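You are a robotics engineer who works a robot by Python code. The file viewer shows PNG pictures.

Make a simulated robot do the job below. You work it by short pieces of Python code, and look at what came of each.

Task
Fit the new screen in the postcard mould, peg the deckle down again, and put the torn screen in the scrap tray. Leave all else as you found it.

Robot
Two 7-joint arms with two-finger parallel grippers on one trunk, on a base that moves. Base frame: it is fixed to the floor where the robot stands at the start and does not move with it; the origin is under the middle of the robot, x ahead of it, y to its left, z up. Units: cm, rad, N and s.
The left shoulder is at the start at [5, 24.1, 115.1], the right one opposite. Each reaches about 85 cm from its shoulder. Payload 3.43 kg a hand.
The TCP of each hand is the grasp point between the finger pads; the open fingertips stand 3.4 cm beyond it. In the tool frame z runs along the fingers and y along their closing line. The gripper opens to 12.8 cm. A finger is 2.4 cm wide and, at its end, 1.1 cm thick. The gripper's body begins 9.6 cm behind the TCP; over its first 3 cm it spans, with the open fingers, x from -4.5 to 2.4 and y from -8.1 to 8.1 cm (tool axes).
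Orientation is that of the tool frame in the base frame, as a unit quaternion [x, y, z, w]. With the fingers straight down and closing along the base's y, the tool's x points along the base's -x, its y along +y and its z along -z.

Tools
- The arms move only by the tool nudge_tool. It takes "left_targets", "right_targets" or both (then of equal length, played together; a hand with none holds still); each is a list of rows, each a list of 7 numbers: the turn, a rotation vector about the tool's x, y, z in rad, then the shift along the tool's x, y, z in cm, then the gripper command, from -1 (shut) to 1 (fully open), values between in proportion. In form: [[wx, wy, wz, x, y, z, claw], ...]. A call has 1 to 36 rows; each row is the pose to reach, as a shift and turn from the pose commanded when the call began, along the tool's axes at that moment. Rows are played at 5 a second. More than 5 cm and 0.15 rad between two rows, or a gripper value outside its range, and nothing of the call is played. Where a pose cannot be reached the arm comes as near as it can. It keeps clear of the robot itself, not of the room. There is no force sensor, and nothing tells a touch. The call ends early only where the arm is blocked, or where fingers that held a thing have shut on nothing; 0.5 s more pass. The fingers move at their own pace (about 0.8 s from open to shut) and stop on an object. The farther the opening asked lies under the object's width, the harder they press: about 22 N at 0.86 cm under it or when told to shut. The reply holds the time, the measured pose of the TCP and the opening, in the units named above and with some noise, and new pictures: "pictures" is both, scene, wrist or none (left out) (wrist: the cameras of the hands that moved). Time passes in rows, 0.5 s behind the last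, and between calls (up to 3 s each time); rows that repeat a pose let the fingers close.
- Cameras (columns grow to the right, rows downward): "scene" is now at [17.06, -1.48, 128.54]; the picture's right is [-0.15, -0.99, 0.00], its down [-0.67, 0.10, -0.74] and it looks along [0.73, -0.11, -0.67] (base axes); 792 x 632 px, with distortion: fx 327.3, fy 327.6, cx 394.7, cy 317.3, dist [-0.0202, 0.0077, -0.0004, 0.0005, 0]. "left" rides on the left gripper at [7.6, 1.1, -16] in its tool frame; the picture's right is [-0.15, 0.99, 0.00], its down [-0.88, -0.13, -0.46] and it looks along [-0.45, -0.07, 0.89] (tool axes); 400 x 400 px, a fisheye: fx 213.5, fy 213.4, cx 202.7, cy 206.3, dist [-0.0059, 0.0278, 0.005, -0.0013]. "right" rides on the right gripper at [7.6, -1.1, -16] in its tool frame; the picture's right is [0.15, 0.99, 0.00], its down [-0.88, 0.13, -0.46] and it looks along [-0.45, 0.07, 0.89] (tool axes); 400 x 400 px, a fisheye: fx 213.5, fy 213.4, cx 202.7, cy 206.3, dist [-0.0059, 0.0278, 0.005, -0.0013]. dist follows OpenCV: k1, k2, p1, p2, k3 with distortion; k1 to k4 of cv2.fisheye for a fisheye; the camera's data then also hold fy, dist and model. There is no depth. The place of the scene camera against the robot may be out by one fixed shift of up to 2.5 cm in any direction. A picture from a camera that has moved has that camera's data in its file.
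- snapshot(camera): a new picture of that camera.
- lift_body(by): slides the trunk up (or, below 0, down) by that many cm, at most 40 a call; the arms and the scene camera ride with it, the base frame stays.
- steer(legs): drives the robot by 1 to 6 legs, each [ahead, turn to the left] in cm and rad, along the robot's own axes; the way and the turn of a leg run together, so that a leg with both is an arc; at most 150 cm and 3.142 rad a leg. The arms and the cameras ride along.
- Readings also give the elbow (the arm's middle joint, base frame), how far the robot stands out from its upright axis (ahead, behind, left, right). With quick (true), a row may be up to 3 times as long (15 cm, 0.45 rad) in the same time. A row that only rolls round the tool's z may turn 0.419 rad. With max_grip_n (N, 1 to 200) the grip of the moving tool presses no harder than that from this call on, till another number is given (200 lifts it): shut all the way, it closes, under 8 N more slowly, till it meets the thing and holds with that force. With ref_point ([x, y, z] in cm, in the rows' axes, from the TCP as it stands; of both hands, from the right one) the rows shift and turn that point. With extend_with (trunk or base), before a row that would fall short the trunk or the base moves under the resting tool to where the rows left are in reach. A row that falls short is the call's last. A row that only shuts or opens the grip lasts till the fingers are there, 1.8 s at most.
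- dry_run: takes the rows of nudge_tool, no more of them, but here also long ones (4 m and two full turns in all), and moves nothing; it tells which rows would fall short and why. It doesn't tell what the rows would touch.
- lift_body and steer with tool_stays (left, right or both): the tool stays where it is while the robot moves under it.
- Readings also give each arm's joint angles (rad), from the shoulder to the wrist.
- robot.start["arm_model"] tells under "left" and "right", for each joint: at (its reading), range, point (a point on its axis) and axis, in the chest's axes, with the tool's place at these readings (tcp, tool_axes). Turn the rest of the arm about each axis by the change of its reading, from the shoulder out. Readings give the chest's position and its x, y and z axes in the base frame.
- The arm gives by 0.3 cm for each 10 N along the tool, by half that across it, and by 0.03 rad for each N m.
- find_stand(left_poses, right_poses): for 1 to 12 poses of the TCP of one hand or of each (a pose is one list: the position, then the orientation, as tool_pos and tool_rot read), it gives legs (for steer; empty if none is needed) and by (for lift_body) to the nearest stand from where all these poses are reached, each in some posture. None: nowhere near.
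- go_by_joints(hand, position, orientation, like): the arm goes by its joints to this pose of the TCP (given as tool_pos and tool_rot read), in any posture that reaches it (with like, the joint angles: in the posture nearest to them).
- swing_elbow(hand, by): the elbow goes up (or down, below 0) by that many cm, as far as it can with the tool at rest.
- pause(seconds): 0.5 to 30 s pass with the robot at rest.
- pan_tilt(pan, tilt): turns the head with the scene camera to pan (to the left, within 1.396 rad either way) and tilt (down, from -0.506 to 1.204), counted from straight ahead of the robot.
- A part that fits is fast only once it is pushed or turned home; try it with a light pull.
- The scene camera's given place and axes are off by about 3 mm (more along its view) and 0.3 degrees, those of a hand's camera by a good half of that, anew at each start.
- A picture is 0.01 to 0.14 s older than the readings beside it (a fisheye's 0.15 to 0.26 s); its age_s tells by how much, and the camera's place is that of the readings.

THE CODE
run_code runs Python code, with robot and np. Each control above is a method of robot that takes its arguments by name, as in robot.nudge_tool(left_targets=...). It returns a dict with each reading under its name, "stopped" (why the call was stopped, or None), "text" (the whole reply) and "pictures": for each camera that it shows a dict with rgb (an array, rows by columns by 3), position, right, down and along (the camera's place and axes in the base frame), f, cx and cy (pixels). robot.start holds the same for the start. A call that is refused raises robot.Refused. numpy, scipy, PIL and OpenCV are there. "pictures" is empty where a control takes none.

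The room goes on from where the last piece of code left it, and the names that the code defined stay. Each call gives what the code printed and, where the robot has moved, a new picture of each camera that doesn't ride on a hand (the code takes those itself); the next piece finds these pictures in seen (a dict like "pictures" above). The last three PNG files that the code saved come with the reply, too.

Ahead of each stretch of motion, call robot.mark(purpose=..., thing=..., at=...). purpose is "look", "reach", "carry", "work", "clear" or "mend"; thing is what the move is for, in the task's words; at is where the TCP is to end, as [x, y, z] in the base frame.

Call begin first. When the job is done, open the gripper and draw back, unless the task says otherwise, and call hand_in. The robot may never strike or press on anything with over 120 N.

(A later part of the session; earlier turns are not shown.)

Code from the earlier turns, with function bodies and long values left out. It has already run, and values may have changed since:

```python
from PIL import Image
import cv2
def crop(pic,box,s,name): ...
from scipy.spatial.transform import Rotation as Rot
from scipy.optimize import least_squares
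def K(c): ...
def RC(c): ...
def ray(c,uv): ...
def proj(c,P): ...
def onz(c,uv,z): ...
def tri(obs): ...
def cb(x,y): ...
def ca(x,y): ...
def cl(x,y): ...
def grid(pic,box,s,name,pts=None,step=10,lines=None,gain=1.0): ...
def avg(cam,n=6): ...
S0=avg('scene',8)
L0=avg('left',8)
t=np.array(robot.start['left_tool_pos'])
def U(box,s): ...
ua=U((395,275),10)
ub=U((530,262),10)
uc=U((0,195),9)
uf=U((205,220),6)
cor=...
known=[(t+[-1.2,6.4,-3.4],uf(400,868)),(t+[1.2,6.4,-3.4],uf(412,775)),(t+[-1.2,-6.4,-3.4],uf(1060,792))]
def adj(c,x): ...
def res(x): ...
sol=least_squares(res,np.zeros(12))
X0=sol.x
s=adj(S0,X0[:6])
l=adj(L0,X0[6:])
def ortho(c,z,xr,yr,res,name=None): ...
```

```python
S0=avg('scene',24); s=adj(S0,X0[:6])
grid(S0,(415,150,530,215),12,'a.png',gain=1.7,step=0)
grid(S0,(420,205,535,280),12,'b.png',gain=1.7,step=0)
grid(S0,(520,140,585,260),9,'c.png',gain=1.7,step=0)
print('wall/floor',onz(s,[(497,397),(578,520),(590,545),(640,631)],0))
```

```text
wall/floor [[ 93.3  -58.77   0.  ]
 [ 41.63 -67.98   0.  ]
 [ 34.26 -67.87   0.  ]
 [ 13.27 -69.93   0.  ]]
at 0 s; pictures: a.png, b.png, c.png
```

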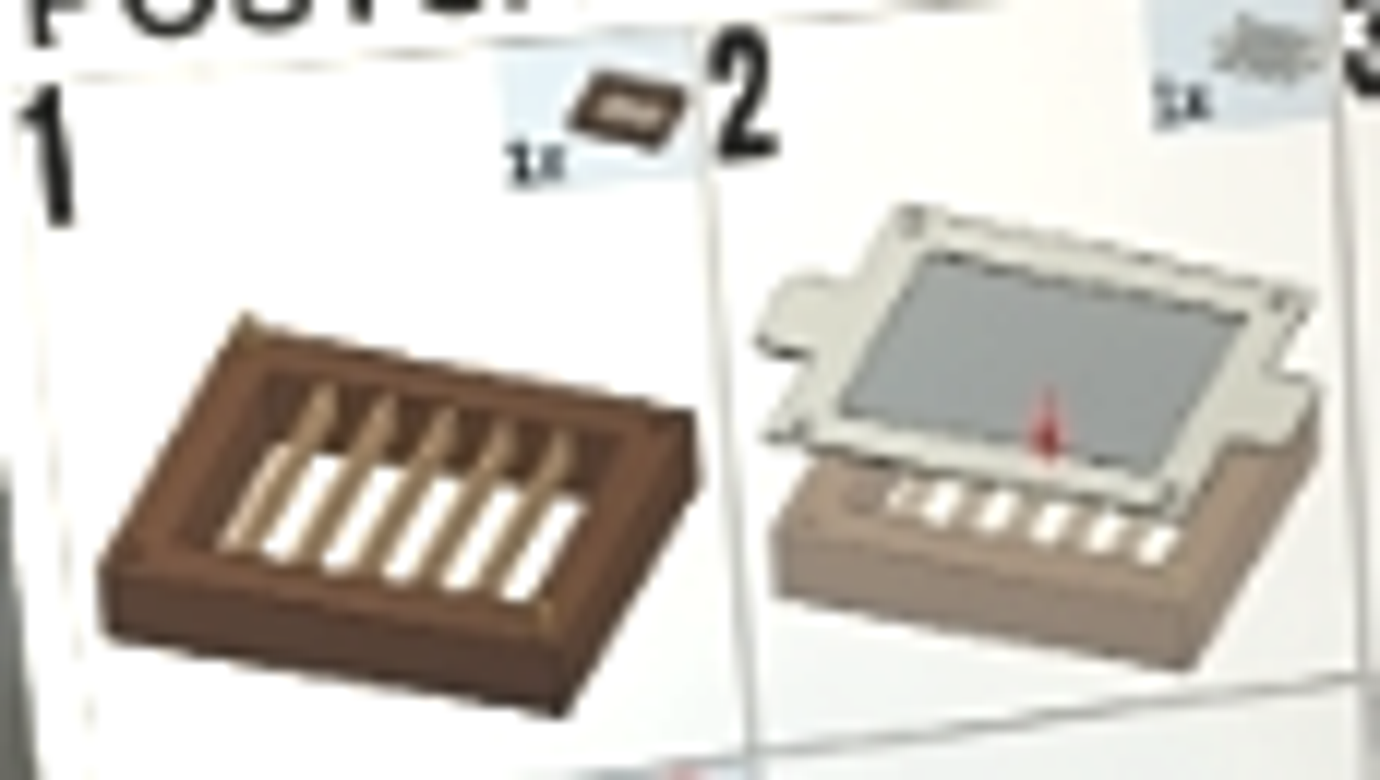

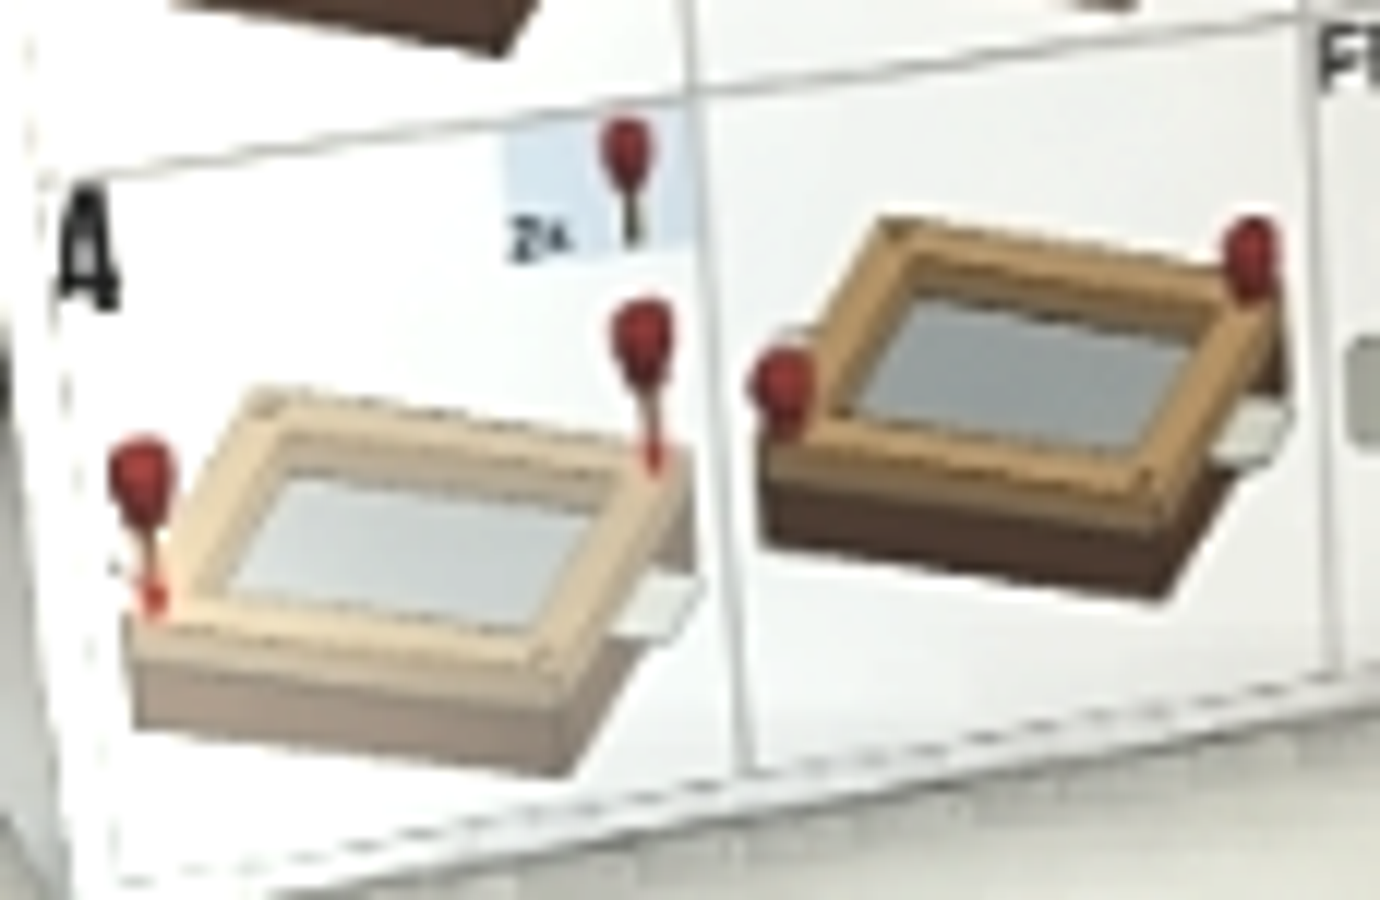

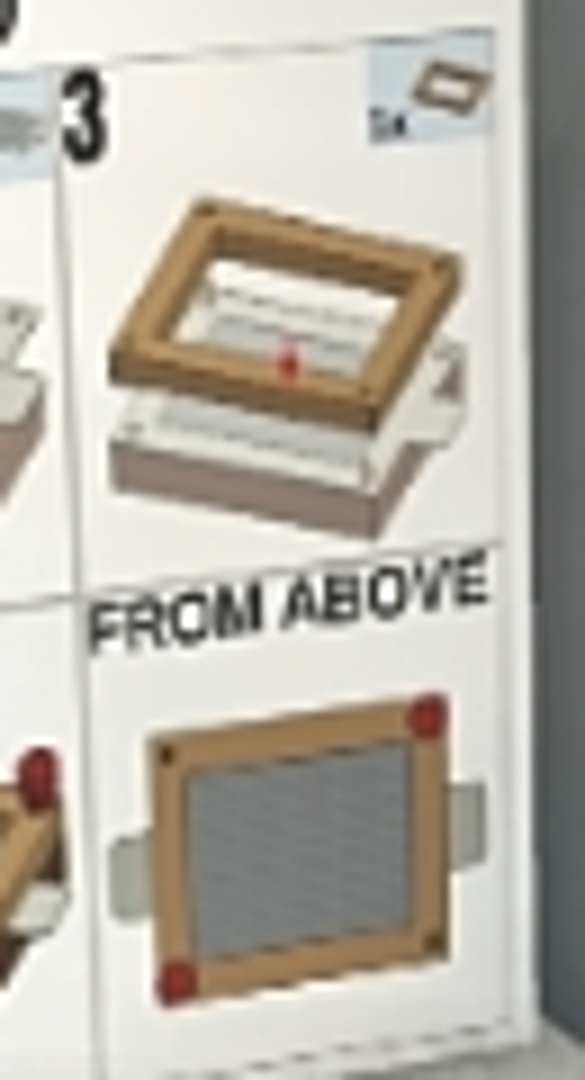

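```python
AM=robot.start['arm_model']; kz=np.array([0,0,1.])
def Rz(a): return Rot.from_euler('z',a).as_matrix()
def ori(camdeg,tiltdeg):
    # camera side (tool x) points to heading camdeg; tilt>0 leans the wrist toward the camera side
    h=Rz(np.radians(camdeg))[:,0]; a=np.radians(tiltdeg)
    z=-(np.sin(a)*h+np.cos(a)*kz); x=np.cos(a)*h-np.sin(a)*kz
    return np.array([x,np.cross(z,x),z]).T
def tipp(tip,R): return (np.array(tip,float)-3.4*R[:,2],R)
Rd=ori(180,0)
CR={'right':Rd.T@RC(robot.start['pictures']['right'])}
Mi=np.diag([1,-1,1.]); CR['left']=Mi@CR['right']@np.diag([-1,1,1.])
CP={'left':np.array([7.57,1.13,-15.98]),'right':np.array([7.57,-1.13,-15.98])}
def tool_from_cam(c,h):
    R=RC(c)@CR[h].T; return (c['position']-R@CP[h],R)
def meas(h): return tool_from_cam(robot.snapshot(camera=h)['pictures'][h],h)
CMD={h:(meas(h)[0],Rd.copy()) for h in('left','right')}; GR={'left':12.8,'right':12.8}
print(CMD,meas('left'))
def claw(w): return float(np.clip(w/6.4-1,-1,1))
def row(cur,pose,w):
    return [float(v) for v in list(Rot.from_matrix(cur[1].T@pose[1]).as_rotvec())+list(cur[1].T@(pose[0]-cur[0]))]+[claw(w)]
def interp(a,b,t):
    return (a[0]+(b[0]-a[0])*t,a[1]@Rot.from_rotvec(Rot.from_matrix(a[1].T@b[1]).as_rotvec()*t).as_matrix())
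def fk(h,q):
    m=AM[h]; pts=np.array(m['point']+[m['tcp']],float); ax=np.array(m['axis'],float); R=np.array(m['tool_axes']).T
    for i in range(7):
        Q=Rot.from_rotvec(ax[i]/np.linalg.norm(ax[i])*(q[i]-m['at'][i])).as_matrix()
        pts[i+1:]=(pts[i+1:]-pts[i])@Q.T+pts[i]; ax[i+1:]=ax[i+1:]@Q.T; R=Q@R
    return pts,R
psi=np.radians(5); Mc=np.array([57.5,-19.1,0])
def M(u,v,z): return Mc+Rz(psi)@np.array([v,u,z])
Bp=np.array([16,1,0.]); Bh=.125
def pre(pose): return (Rz(-Bh)@(pose[0]-Bp),Rz(-Bh)@pose[1])
RL=ori(275,-30); RP=ori(225,27); RT=ori(275,0)
seqL=[tipp(M(3,5.3,95),RL),tipp(M(0,5.3,86),RL),tipp(M(0,5.3,95),RL),tipp([52,30,103],ori(300,-30))]
seqR=[tipp(M(0,-9,96),RP),tipp(M(7.3,-5.3,88),RP),tipp(M(-7.3,5.3,88),RP),tipp(M(-9.7,0,84.3),RT),tipp([69.5,5.5,83],RT),tipp([60.4,-38.4,84.3],RT),tipp(M(9.7,0,84.3),RT)]
print(robot.dry_run(left_targets=[row(CMD['left'],pre(p),5) for p in seqL])['text'])
print(robot.dry_run(right_targets=[row(CMD['right'],pre(p),5) for p in seqR],left_targets=[row(CMD['left'],pre(seqL[i]),5) for i in(0,1,1,3,3,3,3)])['text'])
print([pre(p)[0] for p in seqL],[pre(p)[0] for p in seqR])
```

```text
{'left': (array([ 43.8 ,   3.6 , 101.21]), array([[-1.,  0., -0.],
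       [ 0.,  1., -0.],
       [ 0., -0., -1.]])), 'right': (array([ 20.19, -59.2 , 100.65]), array([[-1.,  0., -0.],
       [ 0.,  1., -0.],
       [ 0., -0., -1.]]))} (array([ 43.8 ,   3.6 , 101.21]), array([[-1., -0., -0.],
       [-0.,  1., -0.],
       [ 0., -0., -1.]]))
every row is in reach
right hand would fall short: row 1, 2, 3, 5, 6, 7 (row 1: joint 4 at its end (1 is at the shoulder); short by 10.9 cm and 0.262 rad; another posture of the arm reaches the last pose; with extend_with the robot looks for a place from which the rows are in reach)
[array([ 44.14, -20.62,  97.94]), array([ 44.03, -23.62,  88.94]), array([ 44.03, -23.62,  97.94]), array([ 38.67,  25.85, 105.94])] [array([ 28.46, -25.72,  99.03]), array([ 32.43, -18.57,  91.03]), array([ 42.47, -33.56,  91.03]), array([ 38.3 , -34.81,  87.7 ]), array([53.64, -2.21, 86.4 ]), array([ 39.14, -44.63,  87.7 ]), array([ 39.04, -15.42,  87.7 ])]
at 0 s; pictures: scene
```

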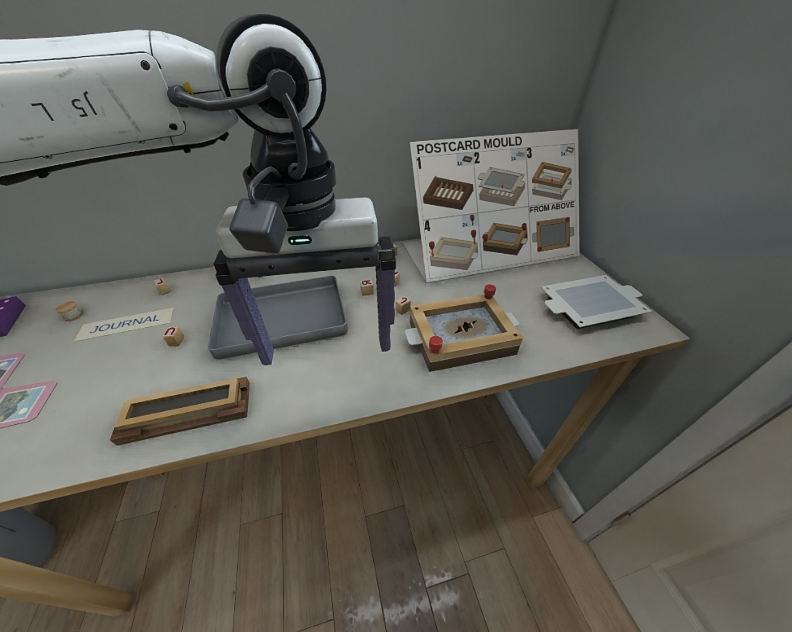

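```python
def handpts(pose,h,w=4):
    p,R=pose; sg=1 if h=='left' else -1
    def box(x,y,z): 
        g=np.meshgrid(*[np.linspace(a,b,max(2,int((b-a)/.8)+1)) for a,b in(x,y,z)]); return np.c_[g[0].ravel(),g[1].ravel(),g[2].ravel()]
    P=[box((-1.2,1.2),(w/2,w/2+1.7),(-9.6,3.4)),box((-1.2,1.2),(-w/2-1.7,-w/2),(-9.6,3.4)),box((-4.5,2.6),(-7,7),(-15,-9.6)),box((-4.5,4.5),(-4.5,4.5),(-29,-15)),box((4,10.5),(sg*1.1-2.2,sg*1.1+2.2),(-20,-15))]
    return np.vstack(P)@R.T+p
from scipy.spatial import cKDTree
def gap(a,b,wl=2,wr=5): return cKDTree(handpts(a,'left',wl)).query(handpts(b,'right',wr))[0].min()
gl=tipp(M(0,5.3,86),RL)
for cd,ti in [(225,27),(245,25),(235,20),(225,20),(215,15),(275,25),(255,25)]:
    R=ori(cd,ti); print(cd,ti,[round(gap(gl,tipp(M(u,v,z),R)),1) for u,v,z in[(7.3,-5.3,88),(7.3,-5.3,92),(-7.3,5.3,88),(-7.3,5.3,92)]])
Bp=np.array([12,.36,0.]); Bh=.06
for RP in (ori(245,25),ori(225,20)):
    seqR=[tipp(M(3,-7,94),RP),tipp(M(7.3,-5.3,88),RP),tipp(M(-7.3,5.3,88),RP),tipp(M(-9.7,0,84.3),RT),tipp([69.5,5.5,83],RT),tipp([60.4,-38.4,84.3],RT),tipp(M(9.7,0,84.3),RT)]
    print(robot.dry_run(right_targets=[row(CMD['right'],pre(p),5) for p in seqR],left_targets=[row(CMD['left'],pre(seqL[i]),5) for i in(0,1,1,3,3,3,3)])['text'])
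print(gap(gl,seqR[3]),gap(seqL[2],seqR[3]))
```

```text
225 27 [np.float64(3.6), np.float64(2.5), np.float64(3.0), np.float64(4.5)]
245 25 [np.float64(1.9), np.float64(0.9), np.float64(3.8), np.float64(5.8)]
235 20 [np.float64(1.5), np.float64(1.2), np.float64(3.3), np.float64(4.0)]
225 20 [np.float64(2.1), np.float64(1.9), np.float64(2.9), np.float64(2.9)]
215 15 [np.float64(1.5), np.float64(2.1), np.float64(1.7), np.float64(1.1)]
275 25 [np.float64(0.2), np.float64(0.2), np.float64(5.5), np.float64(7.4)]
255 25 [np.float64(1.3), np.float64(0.3), np.float64(4.3), np.float64(6.3)]
right hand would fall short: row 1, 2, 3, 4, 5, 6, 7 (row 1: the arm would meet the robot's body; short by 5.8 cm and 0.157 rad; another posture of the arm reaches the last pose; with extend_with the robot looks for a place from which the rows are in reach)
right hand would fall short: row 1, 2, 3, 4, 5, 6, 7 (row 1: the arm would meet the robot's body; short by 10.5 cm and 0.209 rad; another posture of the arm reaches the last pose; with extend_with the robot looks for a place from which the rows are in reach)
5.319448887330219 4.496361026023282
at 0 s; pictures: scene
```

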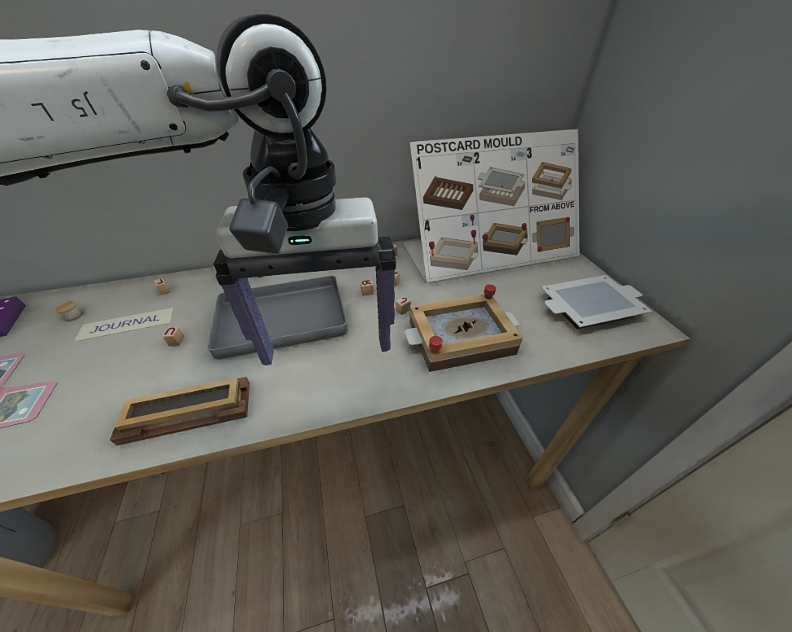

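```python
def ik(h,pose,q0,chest=np.array([0,0,115.1]),elb=None,w=.02):
    rg=np.array(AM[h]['range'])
    def f(q):
        pts,R=fk(h,q); o=list(pts[-1]+chest-pose[0])+list(30*Rot.from_matrix(R@pose[1].T).as_rotvec())+list(w*(q-q0))
        if elb is not None: o+=[.05*(pts[3][2]+chest[2]-elb)]
        return o
    so=least_squares(f,np.clip(q0,rg[:,0]+1e-3,rg[:,1]-1e-3),bounds=(rg[:,0],rg[:,1]))
    return so.x,round(float(np.linalg.norm(so.fun[:6])),2),fk(h,so.x)[0][3]+chest
RP=ori(225,27)
seqR=[tipp(M(-7.3,5.3,95),RP),tipp(M(-7.3,5.3,88),RP),tipp(M(7.3,-5.3,88),RP),tipp(M(-9.7,0,84.3),RT),tipp([69.5,5.5,83],RT),tipp([60.4,-38.4,84.3],RT),tipp(M(9.7,0,84.3),RT)]
qo=np.array([1.6,.8,-1.5,1.7,-1.3,1.4,0.])
for p in seqR: print(ik('right',pre(p),qo,elb=113))
for p in seqL: print(ik('left',pre(p),np.array(AM['left']['at'])))
for first in [seqR[0],tipp(M(-7.3,5.3,95),ori(225,10)),tipp(M(-7.3,5.3,95),ori(225,0)),tipp([70,-30,96],ori(200,27))]:
    print(robot.dry_run(right_targets=[row(CMD['right'],first,5)]+[row(CMD['right'],pre(p),5) for p in seqR[:4]])['text'])
```

```text
(array([ 1.81,  1.27, -1.72,  2.04, -1.58,  1.16, -3.  ]), 3.71, array([ 15.79, -53.16, 117.44]))
(array([ 2.25,  1.15, -2.51,  2.03, -1.58,  0.72, -3.  ]), 3.03, array([ 16.78, -51.88, 122.55]))
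(array([ 1.43,  1.14, -1.55,  2.44, -1.96,  1.16, -2.51]), 0.0, array([ 19.58, -51.47, 113.01]))
(array([ 1.44,  1.09, -1.52,  1.83, -1.65,  1.52,  2.29]), 0.0, array([ 21.08, -50.62, 113.  ]))
(array([ 1.51, -0.12, -1.66,  0.67, -1.54,  1.47,  2.34]), 0.0, array([ 35.45, -18.31, 113.  ]))
(array([ 1.39,  1.2 , -1.46,  1.63, -1.64,  1.52,  1.97]), 0.0, array([ 17.94, -52.29, 113.01]))
(array([ 1.49,  0.6 , -1.6 ,  1.81, -1.65,  1.52,  2.76]), 0.0, array([ 31.71, -39.85, 113.  ]))
(array([ 1.67, -0.02, -1.61,  1.16, -1.26,  1.09, -0.41]), 0.0, array([ 35.81,  21.45, 118.11]))
(array([ 1.49, -0.13, -1.65,  1.02, -1.37,  0.99, -0.47]), 0.0, array([ 35.35,  18.  , 112.5 ]))
(array([ 1.67, -0.13, -1.6 ,  1.03, -1.26,  1.1 , -0.43]), 0.0, array([ 35.37,  18.18, 117.9 ]))
(array([ 1.91,  1.42, -1.56,  2.01, -1.13,  1.39, -0.47]), 0.0, array([ 11.34,  54.44, 117.36]))
right hand would fall short: row 4, 5 (row 4: the arm would meet the robot's body; short by 15.2 cm and 0.0 rad; another posture of the arm reaches the last pose; with extend_with the robot looks for a place from which the rows are in reach)
right hand would fall short: row 4, 5 (row 4: the arm would meet the robot's body; short by 14.8 cm and 0.0 rad; another posture of the arm reaches the last pose; with extend_with the robot looks for a place from which the rows are in reach)
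right hand would fall short: row 4, 5 (row 4: the arm would meet the robot's body; short by 14.8 cm and 0.0 rad; another posture of the arm reaches the last pose; with extend_with the robot looks for a place from which the rows are in reach)
right hand would fall short: row 4, 5 (row 4: the arm would meet the robot's body; short by 14.8 cm and 0.0 rad; another posture of the arm reaches the last pose; with extend_with the robot looks for a place from which the rows are in reach)
at 0 s; pictures: scene
```

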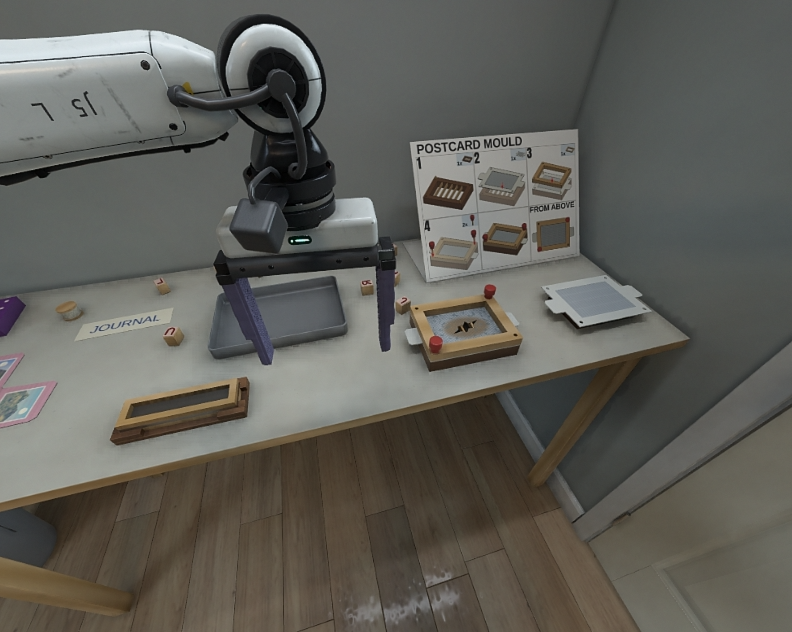

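```python
for lt in(-30,-36):
  gl=tipp(M(0,5.3,86),ori(275,lt))
  for cd,ti in [(45,-27),(45,-35),(30,-27),(30,-35),(55,-35),(65,-35),(20,-30),(95,-25)]:
    R=ori(cd,ti); print(lt,cd,ti,[float(round(gap(gl,tipp(M(u,v,z),R)),1)) for u,v,z in[(7.3,-5.3,88),(7.3,-5.3,92),(-7.3,5.3,88),(-7.3,5.3,92),(-9.7,0,84)]])
q0=np.array(AM['right']['at'])
qo=np.array([1.6,.8,-1.5,1.7,-1.3,1.4,0.])
for bx in (8,10,12):
    Bp=np.array([bx,0,0.]); Bh=0.0
    print(bx)
    for p in [tipp(M(7.3,-5.3,88),ori(40,-33)),tipp(M(-7.3,5.3,88),ori(65,-30)),tipp([68.5,5.5,83],ori(97,-25)),tipp([62.5,-57.9,84.3],ori(97,15))]: print(ik('right',pre(p),qo,elb=113))
    print(ik('left',pre(tipp(M(0,5.3,86),ori(275,-33))),np.array(AM['left']['at'])))
Bp=np.array([10,0,0.])
tg=pre(tipp(M(-8,-3,98),ori(50,-30)))
q2=ik('right',tg,qo,elb=113)[0]
for mid in [CMD['right'],(np.array([56,-42,103.]),ori(330,0)),(np.array([60,-38,103.]),ori(355,-10))]:
    q1=ik('right',mid,q0)[0]; print(q1,q2)
    print(np.array([np.r_[fk('right',q1+(q2-q1)*a)[0][-1]+[0,0,115.1],fk('right',q1+(q2-q1)*a)[0][3]+[0,0,115.1]] for a in np.linspace(0,1,7)]))
```

```text
-30 45 -27 [4.3, 2.5, 3.0, 5.0, 6.8]
-30 45 -35 [4.7, 3.2, 3.1, 5.1, 6.9]
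-30 30 -27 [4.9, 3.5, 2.7, 4.6, 5.9]
-30 30 -35 [5.3, 4.2, 2.8, 4.8, 6.0]
-30 55 -35 [4.6, 2.6, 3.5, 5.5, 7.6]
-30 65 -35 [4.2, 1.9, 3.9, 5.9, 8.1]
-30 20 -30 [5.8, 4.0, 2.6, 4.0, 5.5]
-30 95 -25 [0.5, 0.2, 5.5, 7.4, 7.9]
-36 45 -27 [4.5, 3.0, 3.0, 5.4, 6.9]
-36 45 -35 [4.6, 3.6, 3.2, 5.5, 7.0]
-36 30 -27 [5.2, 3.8, 2.8, 5.1, 6.0]
-36 30 -35 [5.3, 4.2, 2.8, 5.1, 6.0]
-36 55 -35 [4.4, 3.1, 3.5, 5.8, 7.7]
-36 65 -35 [4.3, 2.5, 3.9, 6.3, 8.1]
-36 20 -30 [5.7, 3.7, 2.6, 4.8, 5.6]
-36 95 -25 [1.4, 0.3, 5.5, 7.7, 8.0]
8
(array([ 1.45,  1.05, -1.62,  2.33, -2.08,  1.04,  0.7 ]), 0.0, array([ 22.15, -49.94, 113.  ]))
(array([ 1.44,  1.05, -1.5 ,  1.52, -1.28,  1.12, -0.75]), 0.0, array([ 22.11, -49.96, 113.  ]))
(array([ 1.52, -0.09, -1.94,  0.47, -0.84,  1.21, -1.27]), 0.0, array([ 35.63, -19.41, 112.96]))
(array([ 1.46,  0.98, -1.54,  0.98, -1.85,  1.45, -1.67]), 0.0, array([ 23.77, -48.78, 113.01]))
(array([ 1.47, -0.07, -1.63,  0.92, -1.31,  0.97, -0.6 ]), 0.0, array([ 35.62,  19.97, 111.81]))
10
(array([ 1.45,  1.07, -1.63,  2.4 , -2.11,  1.06,  0.75]), 0.0, array([ 21.46, -50.38, 113.  ]))
(array([ 1.43,  1.11, -1.49,  1.61, -1.3 ,  1.11, -0.72]), 0.0, array([ 20.55, -50.93, 113.  ]))
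(array([ 1.52,  0.03, -1.8 ,  0.74, -1.04,  1.16, -1.12]), 0.0, array([ 35.98, -23.2 , 112.98]))
(array([ 1.44,  1.06, -1.52,  1.11, -1.86,  1.47, -1.63]), 0.0, array([ 21.7 , -50.23, 113.01]))
(array([ 1.47, -0.02, -1.64,  1.06, -1.36,  0.94, -0.5 ]), 0.0, array([ 35.79,  21.43, 111.93]))
12
(array([ 1.45,  1.1 , -1.64,  2.47, -2.15,  1.07,  0.8 ]), 0.0, array([ 20.83, -50.77, 113.  ]))
(array([ 1.41,  1.16, -1.48,  1.7 , -1.32,  1.1 , -0.68]), 0.0, array([ 18.97, -51.79, 113.  ]))
(array([ 1.52,  0.11, -1.76,  0.92, -1.12,  1.12, -1.01]), 0.0, array([ 35.96, -25.64, 112.99]))
(array([ 1.42,  1.14, -1.5 ,  1.22, -1.87,  1.48, -1.59]), 0.0, array([ 19.7 , -51.41, 113.01]))
(array([ 1.47,  0.02, -1.64,  1.17, -1.42,  0.93, -0.4 ]), 0.0, array([ 35.86,  22.61, 111.86]))
[2.09 0.19 1.56 1.88 1.1  1.34 1.13] [ 1.15  1.36 -0.89  2.06 -1.42  1.34 -0.2 ]
[[ 20.19 -59.2  100.65  31.05 -31.8  130.17]
 [ -2.53 -56.76 111.24  30.93 -37.35 125.94]
 [-11.25 -43.23 128.5   29.37 -42.17 121.81]
 [ -1.37 -26.7  141.21  26.59 -46.25 118.15]
 [ 19.98 -16.43 139.83  22.77 -49.6  115.26]
 [ 38.85 -17.52 123.62  18.09 -52.24 113.45]
 [ 44.12 -28.63 100.94  12.79 -54.12 113.02]]
[ 2.02 -0.12  2.03  1.02  0.98  1.5  -0.25] [ 1.15  1.36 -0.89  2.06 -1.42  1.34 -0.2 ]
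[[ 56.   -42.   103.    33.32 -22.29 127.73]
 [ 29.04 -66.19 110.19  34.07 -30.11 124.27]
 [  5.44 -63.69 130.65  32.68 -37.12 120.56]
 [  4.76 -43.24 148.39  29.53 -43.07 117.17]
 [ 23.51 -24.49 147.56  24.99 -47.9  114.52]
 [ 41.86 -20.14 127.38  19.32 -51.61 113.  ]
 [ 44.12 -28.63 100.94  12.79 -54.12 113.02]]
[ 2.08 -0.21  2.14  1.12  1.03  1.3  -0.65] [ 1.15  1.36 -0.89  2.06 -1.42  1.34 -0.2 ]
[[ 60.   -38.   103.    32.3  -19.25 129.1 ]
 [ 32.78 -65.97 108.51  33.98 -27.68 125.7 ]
 [  5.61 -65.91 128.47  33.19 -35.37 121.7 ]
 [  1.84 -44.98 148.07  30.28 -41.95 117.89]
 [ 20.78 -24.32 149.23  25.68 -47.3  114.85]
 [ 41.14 -19.12 128.91  19.73 -51.4  113.06]
 [ 44.12 -28.63 100.94  12.79 -54.12 113.02]]
at 0 s; pictures: none, as the robot has not moved
```

```python
RA=ori(35,-30); RB=ori(65,-30)
pA=pre(tipp(M(7.3,-5.3,88),RA))
for tip,R in [([74,-30,100],ori(0,-20)),([70,-30,97],ori(0,-12)),([65.3,-25,96],ori(0,0)),([64,-15,96],ori(35,-10)),([64,-10,96],ori(35,-30)),([63,-26,96],ori(65,-30)),([63,-26,96],ori(95,-30))]:
    mid=(np.array([42,-45,102.]),ori(280,0))
    print(tip,robot.dry_run(right_targets=[row(CMD['right'],p,5) for p in [mid,tipp(tip,R),pA]])['text'])
```

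```text
[74, -30, 100] right hand would fall short: row 2, 3 (row 2: joint 7 at its end (1 is at the shoulder); short by 16.8 cm and 2.391 rad; another posture of the arm reaches the last pose; with extend_with the robot looks for a place from which the rows are in reach)
[70, -30, 97] right hand would fall short: row 2, 3 (row 2: joint 7 at its end (1 is at the shoulder); short by 15.1 cm and 2.356 rad; another posture of the arm reaches the last pose; with extend_with the robot looks for a place from which the rows are in reach)
[65.3, -25, 96] right hand would fall short: row 2, 3 (row 2: the arm would meet the robot's body; short by 16.1 cm and 2.566 rad; another posture of the arm reaches the last pose; with extend_with the robot looks for a place from which the rows are in reach)
[64, -15, 96] right hand would fall short: row 2, 3 (row 2: the arm would meet the robot's body; short by 17.7 cm and 2.059 rad; another posture of the arm reaches the last pose; with extend_with the robot looks for a place from which the rows are in reach)
[64, -10, 96] right hand would fall short: row 2, 3 (row 2: the arm would meet the robot's body; short by 17.2 cm and 1.833 rad; another posture of the arm reaches the last pose; with extend_with the robot looks for a place from which the rows are in reach)
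[63, -26, 96] right hand would fall short: row 2, 3 (row 2: joint 7 at its end (1 is at the shoulder); short by 9.4 cm and 1.326 rad; another posture of the arm reaches the last pose; with extend_with the robot looks for a place from which the rows are in reach)
[63, -26, 96] right hand would fall short: row 2, 3 (row 2: joint 6, 7 at its end (1 is at the shoulder); short by 8.7 cm and 1.03 rad; another posture of the arm reaches the last pose; with extend_with the robot looks for a place from which the rows are in reach)
at 0 s; pictures: scene
```

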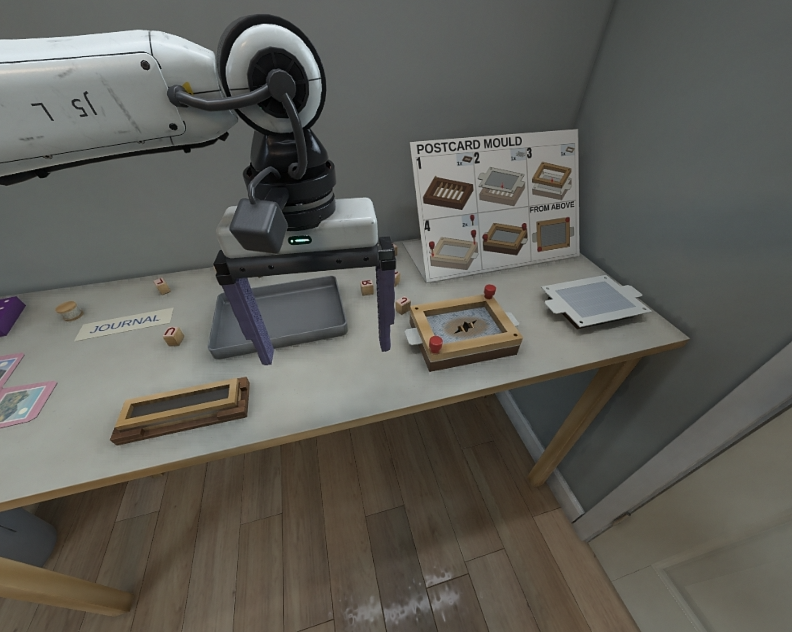

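```python
def mkrows(cur,poses,ws):
    out=[];prev=np.zeros(3)
    if np.isscalar(ws): ws=[ws]*len(poses)
    for p,w in zip(poses,ws):
        r=row(cur,p,w); v=np.array(r[:3]); n=np.linalg.norm(v)
        if n>1e-6:
            v2=v*(1-2*np.pi/n)
            if np.linalg.norm(v2-prev)<np.linalg.norm(v-prev): v=v2
        prev=v; out.append([float(a) for a in v]+r[3:])
    return out
def sub(poses,n=5):
    return [interp(a,b,t) for a,b in zip(poses[:-1],poses[1:]) for t in np.linspace(0,1,n+1)[1:]]
for tip,R in [([74,-30,100],ori(0,-20)),([70,-30,97],ori(0,-12)),([65.3,-25,96],ori(0,0)),([64,-15,96],ori(35,-10)),([64,-10,96],ori(35,-30)),([63,-26,96],ori(65,-30)),([63,-26,96],ori(95,-30))]:
    mid=(np.array([42,-45,102.]),ori(280,0))
    print(tip,robot.dry_run(right_targets=mkrows(CMD['right'],sub([CMD['right'],mid,tipp(tip,R),pA]),5))['text'])
```

```text
[74, -30, 100] right hand would fall short: row 12, 13, 14, 15 (row 12: the arm would meet the robot's body; short by 7.7 cm and 0.14 rad; another posture of the arm reaches the last pose; with extend_with the robot looks for a place from which the rows are in reach)
[70, -30, 97] right hand would fall short: row 11, 12, 13, 14, 15 (row 11: the arm would meet the robot's body; short by 1.0 cm and 0.017 rad; another posture of the arm reaches the last pose; with extend_with the robot looks for a place from which the rows are in reach)
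[65.3, -25, 96] right hand would fall short: row 11, 12, 13, 14, 15 (row 11: the arm would meet the robot's body; short by 3.0 cm and 0.087 rad; another posture of the arm reaches the last pose; with extend_with the robot looks for a place from which the rows are in reach)
[64, -15, 96] right hand would fall short: row 8, 9, 10, 11, 12, 13, 14, 15 (row 8: the arm would meet the robot's body; short by 5.8 cm and 0.314 rad; another posture of the arm reaches the last pose; with extend_with the robot looks for a place from which the rows are in reach)
[64, -10, 96] right hand would fall short: row 7, 8, 9, 10, 11, 12, 13, 14, 15 (row 7: the arm would meet the robot's body; short by 2.3 cm and 0.122 rad; another posture of the arm reaches the last pose; with extend_with the robot looks for a place from which the rows are in reach)
[63, -26, 96] right hand would fall short: row 12, 13, 14, 15 (row 12: the arm would meet the robot's body; short by 2.2 cm and 0.035 rad; another posture of the arm reaches the last pose; with extend_with the robot looks for a place from which the rows are in reach)
[63, -26, 96] right hand would fall short: row 13, 14, 15 (row 13: the arm would meet the robot's body; short by 5.4 cm and 0.227 rad; another posture of the arm reaches the last pose; with extend_with the robot looks for a place from which the rows are in reach)
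at 0 s; pictures: scene
```

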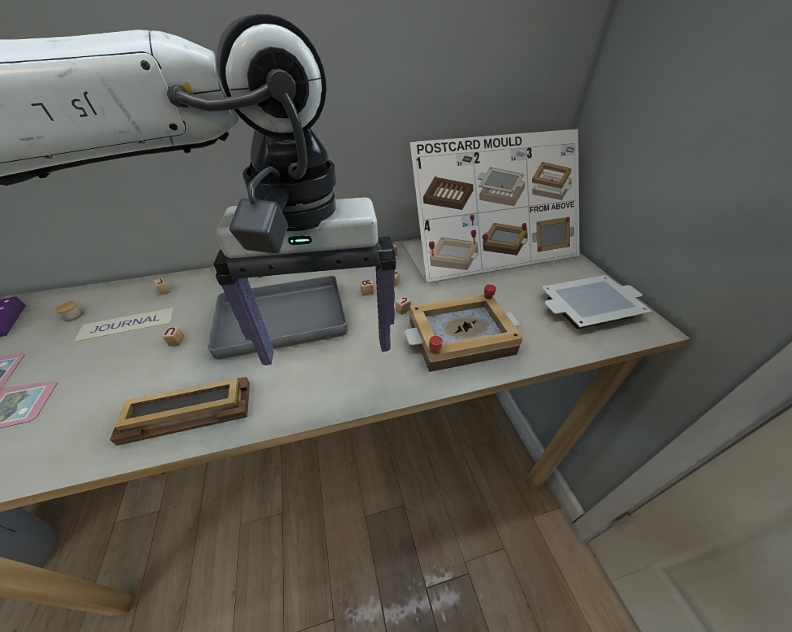

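```python
def plan(h,keys,step=4.0,rstep=.135,sm=3,n=None):
    # keys: list of (pose,width[,step]); returns rows with rounded corners and soft ends
    cur=CMD[h]; ps=[cur]; ws=[GR[h]]; T=[0.]
    for k in keys:
        st=k[2] if len(k)>2 else step
        d=max(np.linalg.norm(k[0][0]-ps[-1][0])/st,Rot.from_matrix(ps[-1][1].T@k[0][1]).magnitude()/rstep,1e-3)
        ps.append(k[0]); ws.append(k[1]); T.append(T[-1]+d)
    T=np.array(T); N=int(np.ceil(T[-1])) if n is None else n-sm+1
    P=[];W=[]
    for t in np.linspace(0,T[-1],N+1):
        i=min(max(np.searchsorted(T,t)-1,0),len(T)-2); a=(t-T[i])/(T[i+1]-T[i]); P.append(interp(ps[i],ps[i+1],a)); W.append(ws[i]+(ws[i+1]-ws[i])*a)
    A=np.array(mkrows(cur,P,W))
    if sm>1:
        A=np.vstack([A[:1]]*(sm-1)+[A]+[A[-1:]]*(sm-1)); A=np.array([A[i:i+sm].mean(0) for i in range(len(A)-sm+1)])
    A[:,6]=np.clip(A[:,6],-1,1)
    return A[1:].tolist()
LOG=[]
def report(r,hs=('left','right')):
    LOG.append(r); print('stopped:',r['stopped'],'t',r.get('clock'),'chest',r.get('chest position'))
    for h in hs:
        m=meas(h); print(h,'read',r[h+'_tool_pos'],'cam',m[0],'err',m[0]-CMD[h][0],'rot err deg',np.degrees(Rot.from_matrix(m[1]@CMD[h][1].T).as_rotvec()),'w',r[h+'_width'],'q',r[h+'_joint angles'],'elb',r[h+'_elbow'])
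def go(left=None,right=None,dry=False,step=4.0,sm=3,**kw):
    ks={h:k for h,k in(('left',left),('right',right)) if k}
    n=max(len(plan(h,k,step,sm=sm)) for h,k in ks.items())
    a={h+'_targets':plan(h,k,step,sm=sm,n=n) for h,k in ks.items()}
    d=robot.dry_run(**a)['text']
    if dry or 'every row' not in d: print(n,'rows:',d); return None
    r=robot.nudge_tool(**a,**kw)
    for h,k in ks.items(): CMD[h]=k[-1][0]; GR[h]=k[-1][1]
    report(r,ks)
    if r['stopped']: print(r['text'])
    return r
tg=tipp([63,-30,97],ori(20,-25))
robot.mark(purpose='reach',thing='pegs of the postcard mould',at=tg[0].tolist())
r=go(right=[((np.array([26,-54,101.]),ori(190,0)),11),((np.array([43,-42,102.]),ori(280,0)),4.5),(tg,4.5)])
R1=avg('right',6); grid(R1,(0,0,400,400),3,'a.png',step=20)
```

```text
stopped: None t 6.7 chest [0.05, -0.05, 115.14]
right read [61.62, -30.41, 100.06] cam [ 61.63 -30.46 100.07] err [-0.02  0.03 -0.01] rot err deg [ 0.07 -0.08  0.22] w 4.6 q [2.288, -0.197, 2.557, 1.436, 1.1, 0.881, -1.229] elb [29.18, -19.18, 133.95]
at 7 s; pictures: scene, a.png
```

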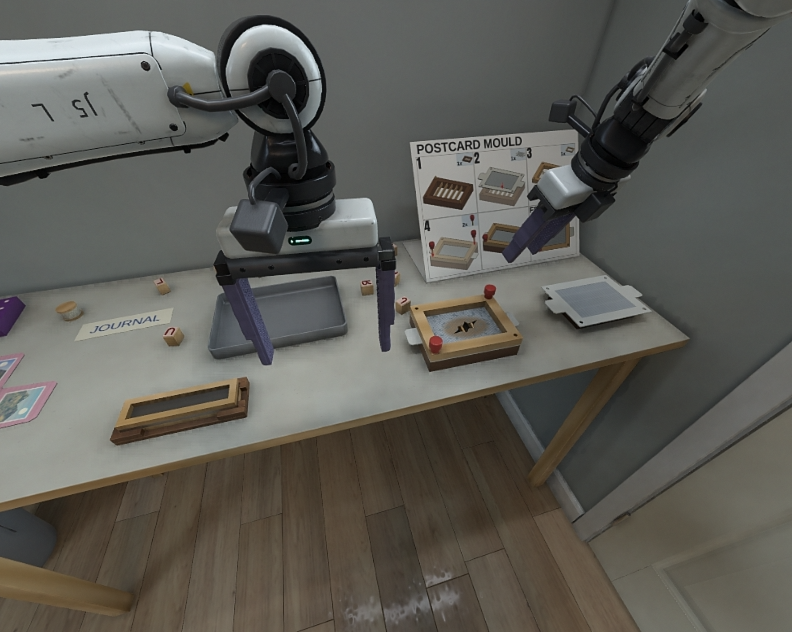

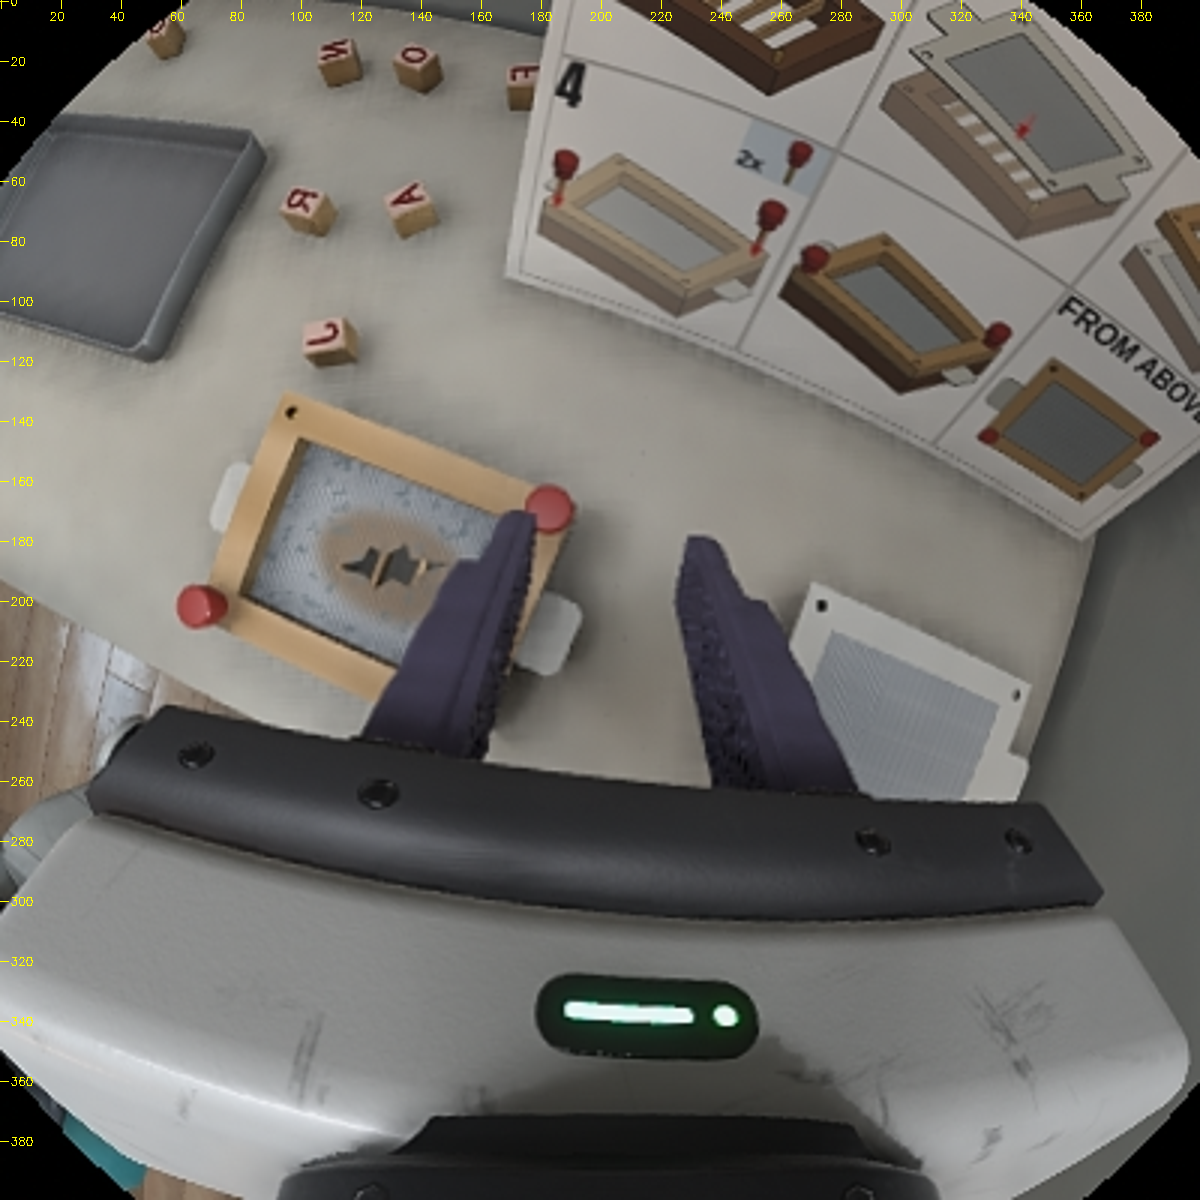

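```python
S1=avg('scene',6); P1=meas('right')
tg=tipp([63.4,-27,96],ori(65,-30))
robot.mark(purpose='reach',thing='far peg of the postcard mould',at=tg[0].tolist())
r=go(right=[(tg,4.5)])
R2=avg('right',6); grid(R2,(0,0,400,400),3,'a.png',step=20)
r=robot.swing_elbow(hand='right',by=-30); print(r['text']); report(r)
print(robot.dry_run(right_targets=mkrows(CMD['right'],sub([CMD['right'],pre(tg),pA]),5))['text'])
```

```text
stopped: None t 8.8 chest [0.05, -0.06, 115.09]
right read [62.64, -28.47, 98.94] cam [ 62.66 -28.45  98.98] err [-0.02  0.09  0.04] rot err deg [-0.03  0.21 -0.13] w 4.6 q [2.011, -0.093, 2.327, 1.038, 1.314, 1.415, -1.899] elb [33.52, -22.8, 126.79]
clock: 10.9
left_tool_pos: [43.88, 3.73, 101.32]
left_tool_rot: [0.0, 1.0, 0.0, 0.0]
left_width: 12.8
left_joint angles: [1.836, 0.319, -1.592, 1.614, -1.316, 1.621, -1.841]
left_elbow: [33.98, 31.96, 122.77]
right_tool_pos: [62.63, -28.42, 98.92]
right_tool_rot: [0.816, 0.517, 0.216, -0.139]
right_width: 4.6
right_joint angles: [1.403, -0.171, 1.061, 1.038, 2.519, 2.005, -1.686]
right_elbow: [35.68, -20.65, 110.68]
right hand out of reach, approached as far as the arm can: row 1
trunk travel left (down, up): [-32.2, 7.9]
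robot x, y, heading: [-0.15, 0.18, -0.002]
stands out: [67.4, 28.0, 37.5, 44.8]
chest position: [0.03, -0.05, 115.1]
chest axes: [[1.0, 0.0, 0.0001], [0.0, 1.0, 0.0], [-0.0001, 0.0, 1.0]]
head pan, tilt: [-0.147, 0.74]
stopped: None t 10.9 chest [0.03, -0.05, 115.1]
left read [43.88, 3.73, 101.32] cam [ 43.8    3.61 101.25] err [-0.    0.01  0.03] rot err deg [-0.02  0.11  0.05] w 12.8 q [1.836, 0.319, -1.592, 1.614, -1.316, 1.621, -1.841] elb [33.98, 31.96, 122.77]
right read [62.63, -28.42, 98.92] cam [ 62.58 -28.38  98.92] err [-0.1   0.16 -0.03] rot err deg [-0.08  0.26 -0.16] w 4.6 q [1.403, -0.171, 1.061, 1.038, 2.519, 2.005, -1.686] elb [35.68, -20.65, 110.68]
right hand would fall short: row 7, 8, 9, 10 (row 7: the arm would meet the robot's body; short by 2.8 cm and 0.07 rad; another posture of the arm reaches the last pose; with extend_with the robot looks for a place from which the rows are in reach)
at 11 s; pictures: scene, a.png
```

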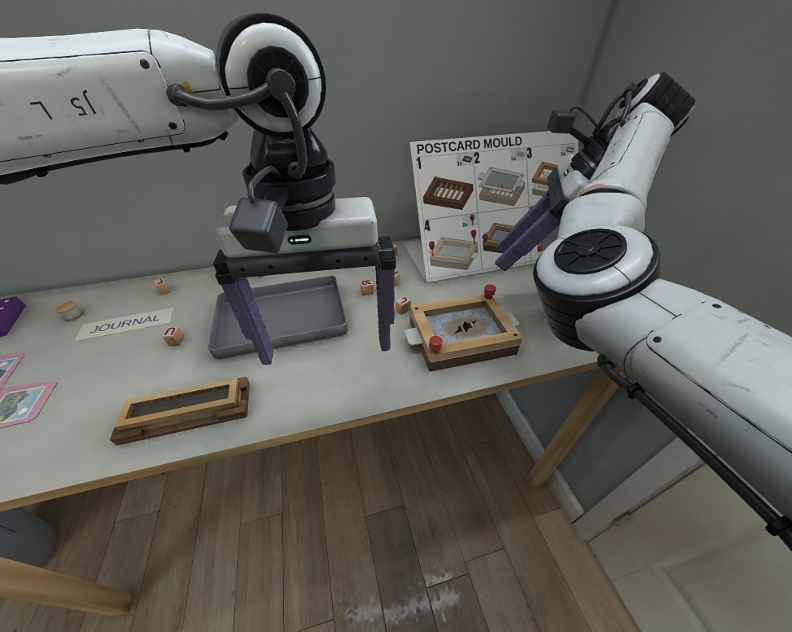

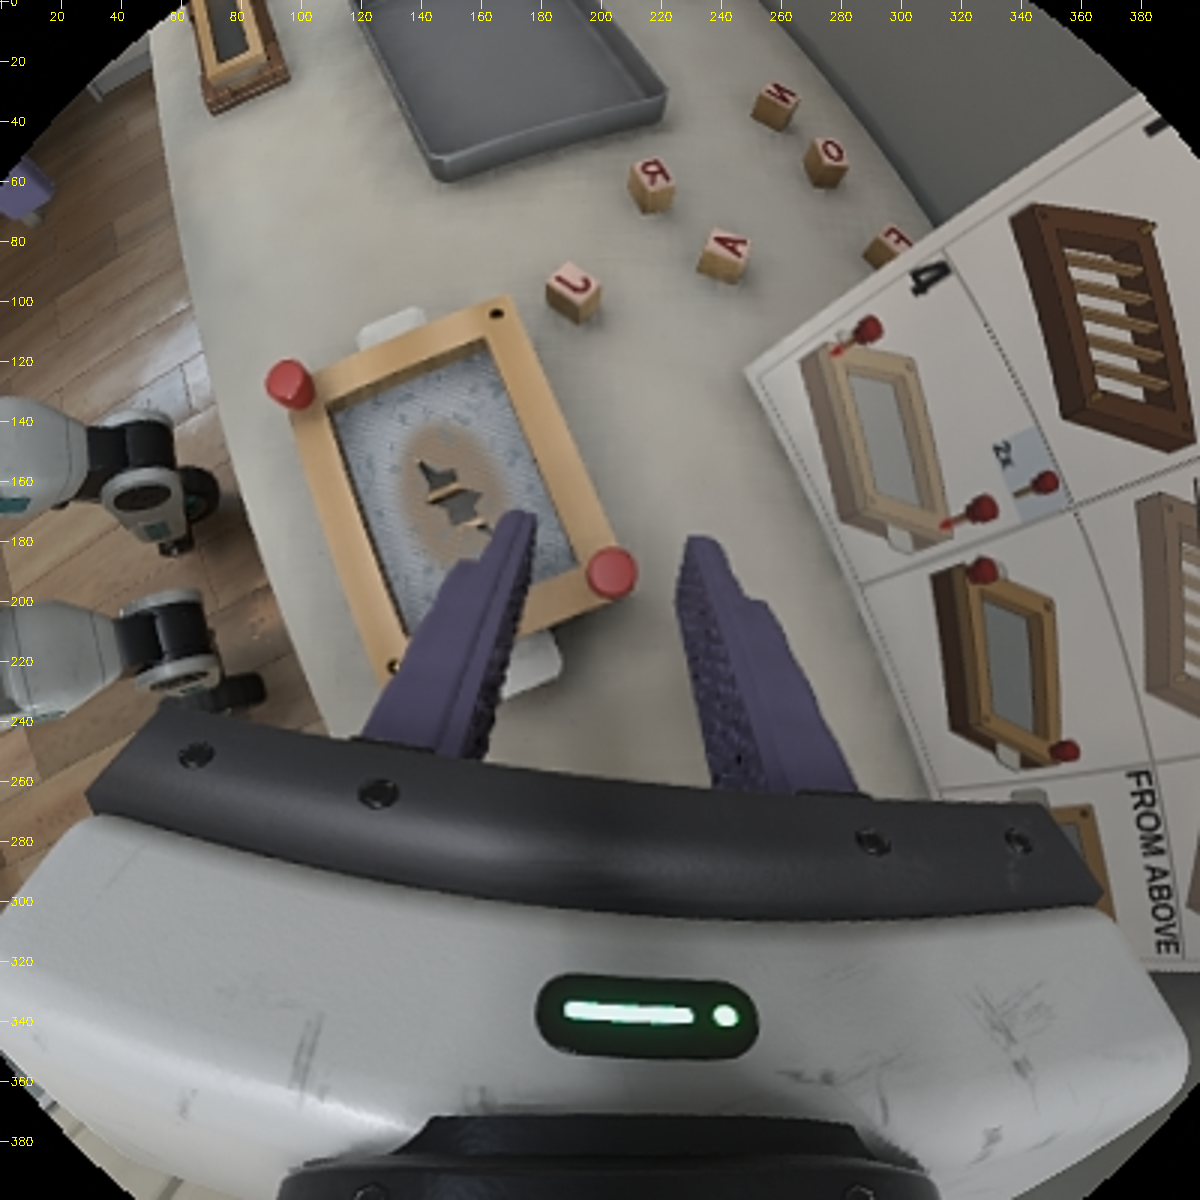

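```python
free=(np.array([51,-34,104.]),ori(50,-30))
end=(np.array([49,-31,102.]),ori(60,-30))
q2=ik('right',end,qo,elb=116); print(q2)
robot.mark(purpose='reach',thing='far peg of the postcard mould (elbow-out posture)',at=end[0].tolist())
r=go(right=[(free,4.5)])
if r is not None and not r['stopped']:
    try:
        r=robot.go_by_joints(hand='right',position=end[0].tolist(),orientation=Rot.from_matrix(end[1]).as_quat().tolist(),like=q2[0].tolist())
        CMD['right']=end; print(r['text']); report(r)
    except robot.Refused as e: print('refused',e)
```

```text
(array([ 1.62,  1.26, -1.4 ,  1.74, -1.24,  1.34, -0.57]), 0.0, array([ 16.23, -53.07, 116.  ]))
stopped: None t 14.0 chest [-0.08, 0.03, 115.1]
right read [50.91, -33.83, 103.91] cam [ 51.04 -34.07 103.87] err [ 0.04 -0.07 -0.13] rot err deg [ 0.1  -0.04 -0.13] w 4.6 q [2.222, -0.274, 2.087, 1.682, 1.424, 1.501, -2.101] elb [29.52, -17.22, 132.35]
refused it found no way there; nothing moved
at 14 s; pictures: scene
```

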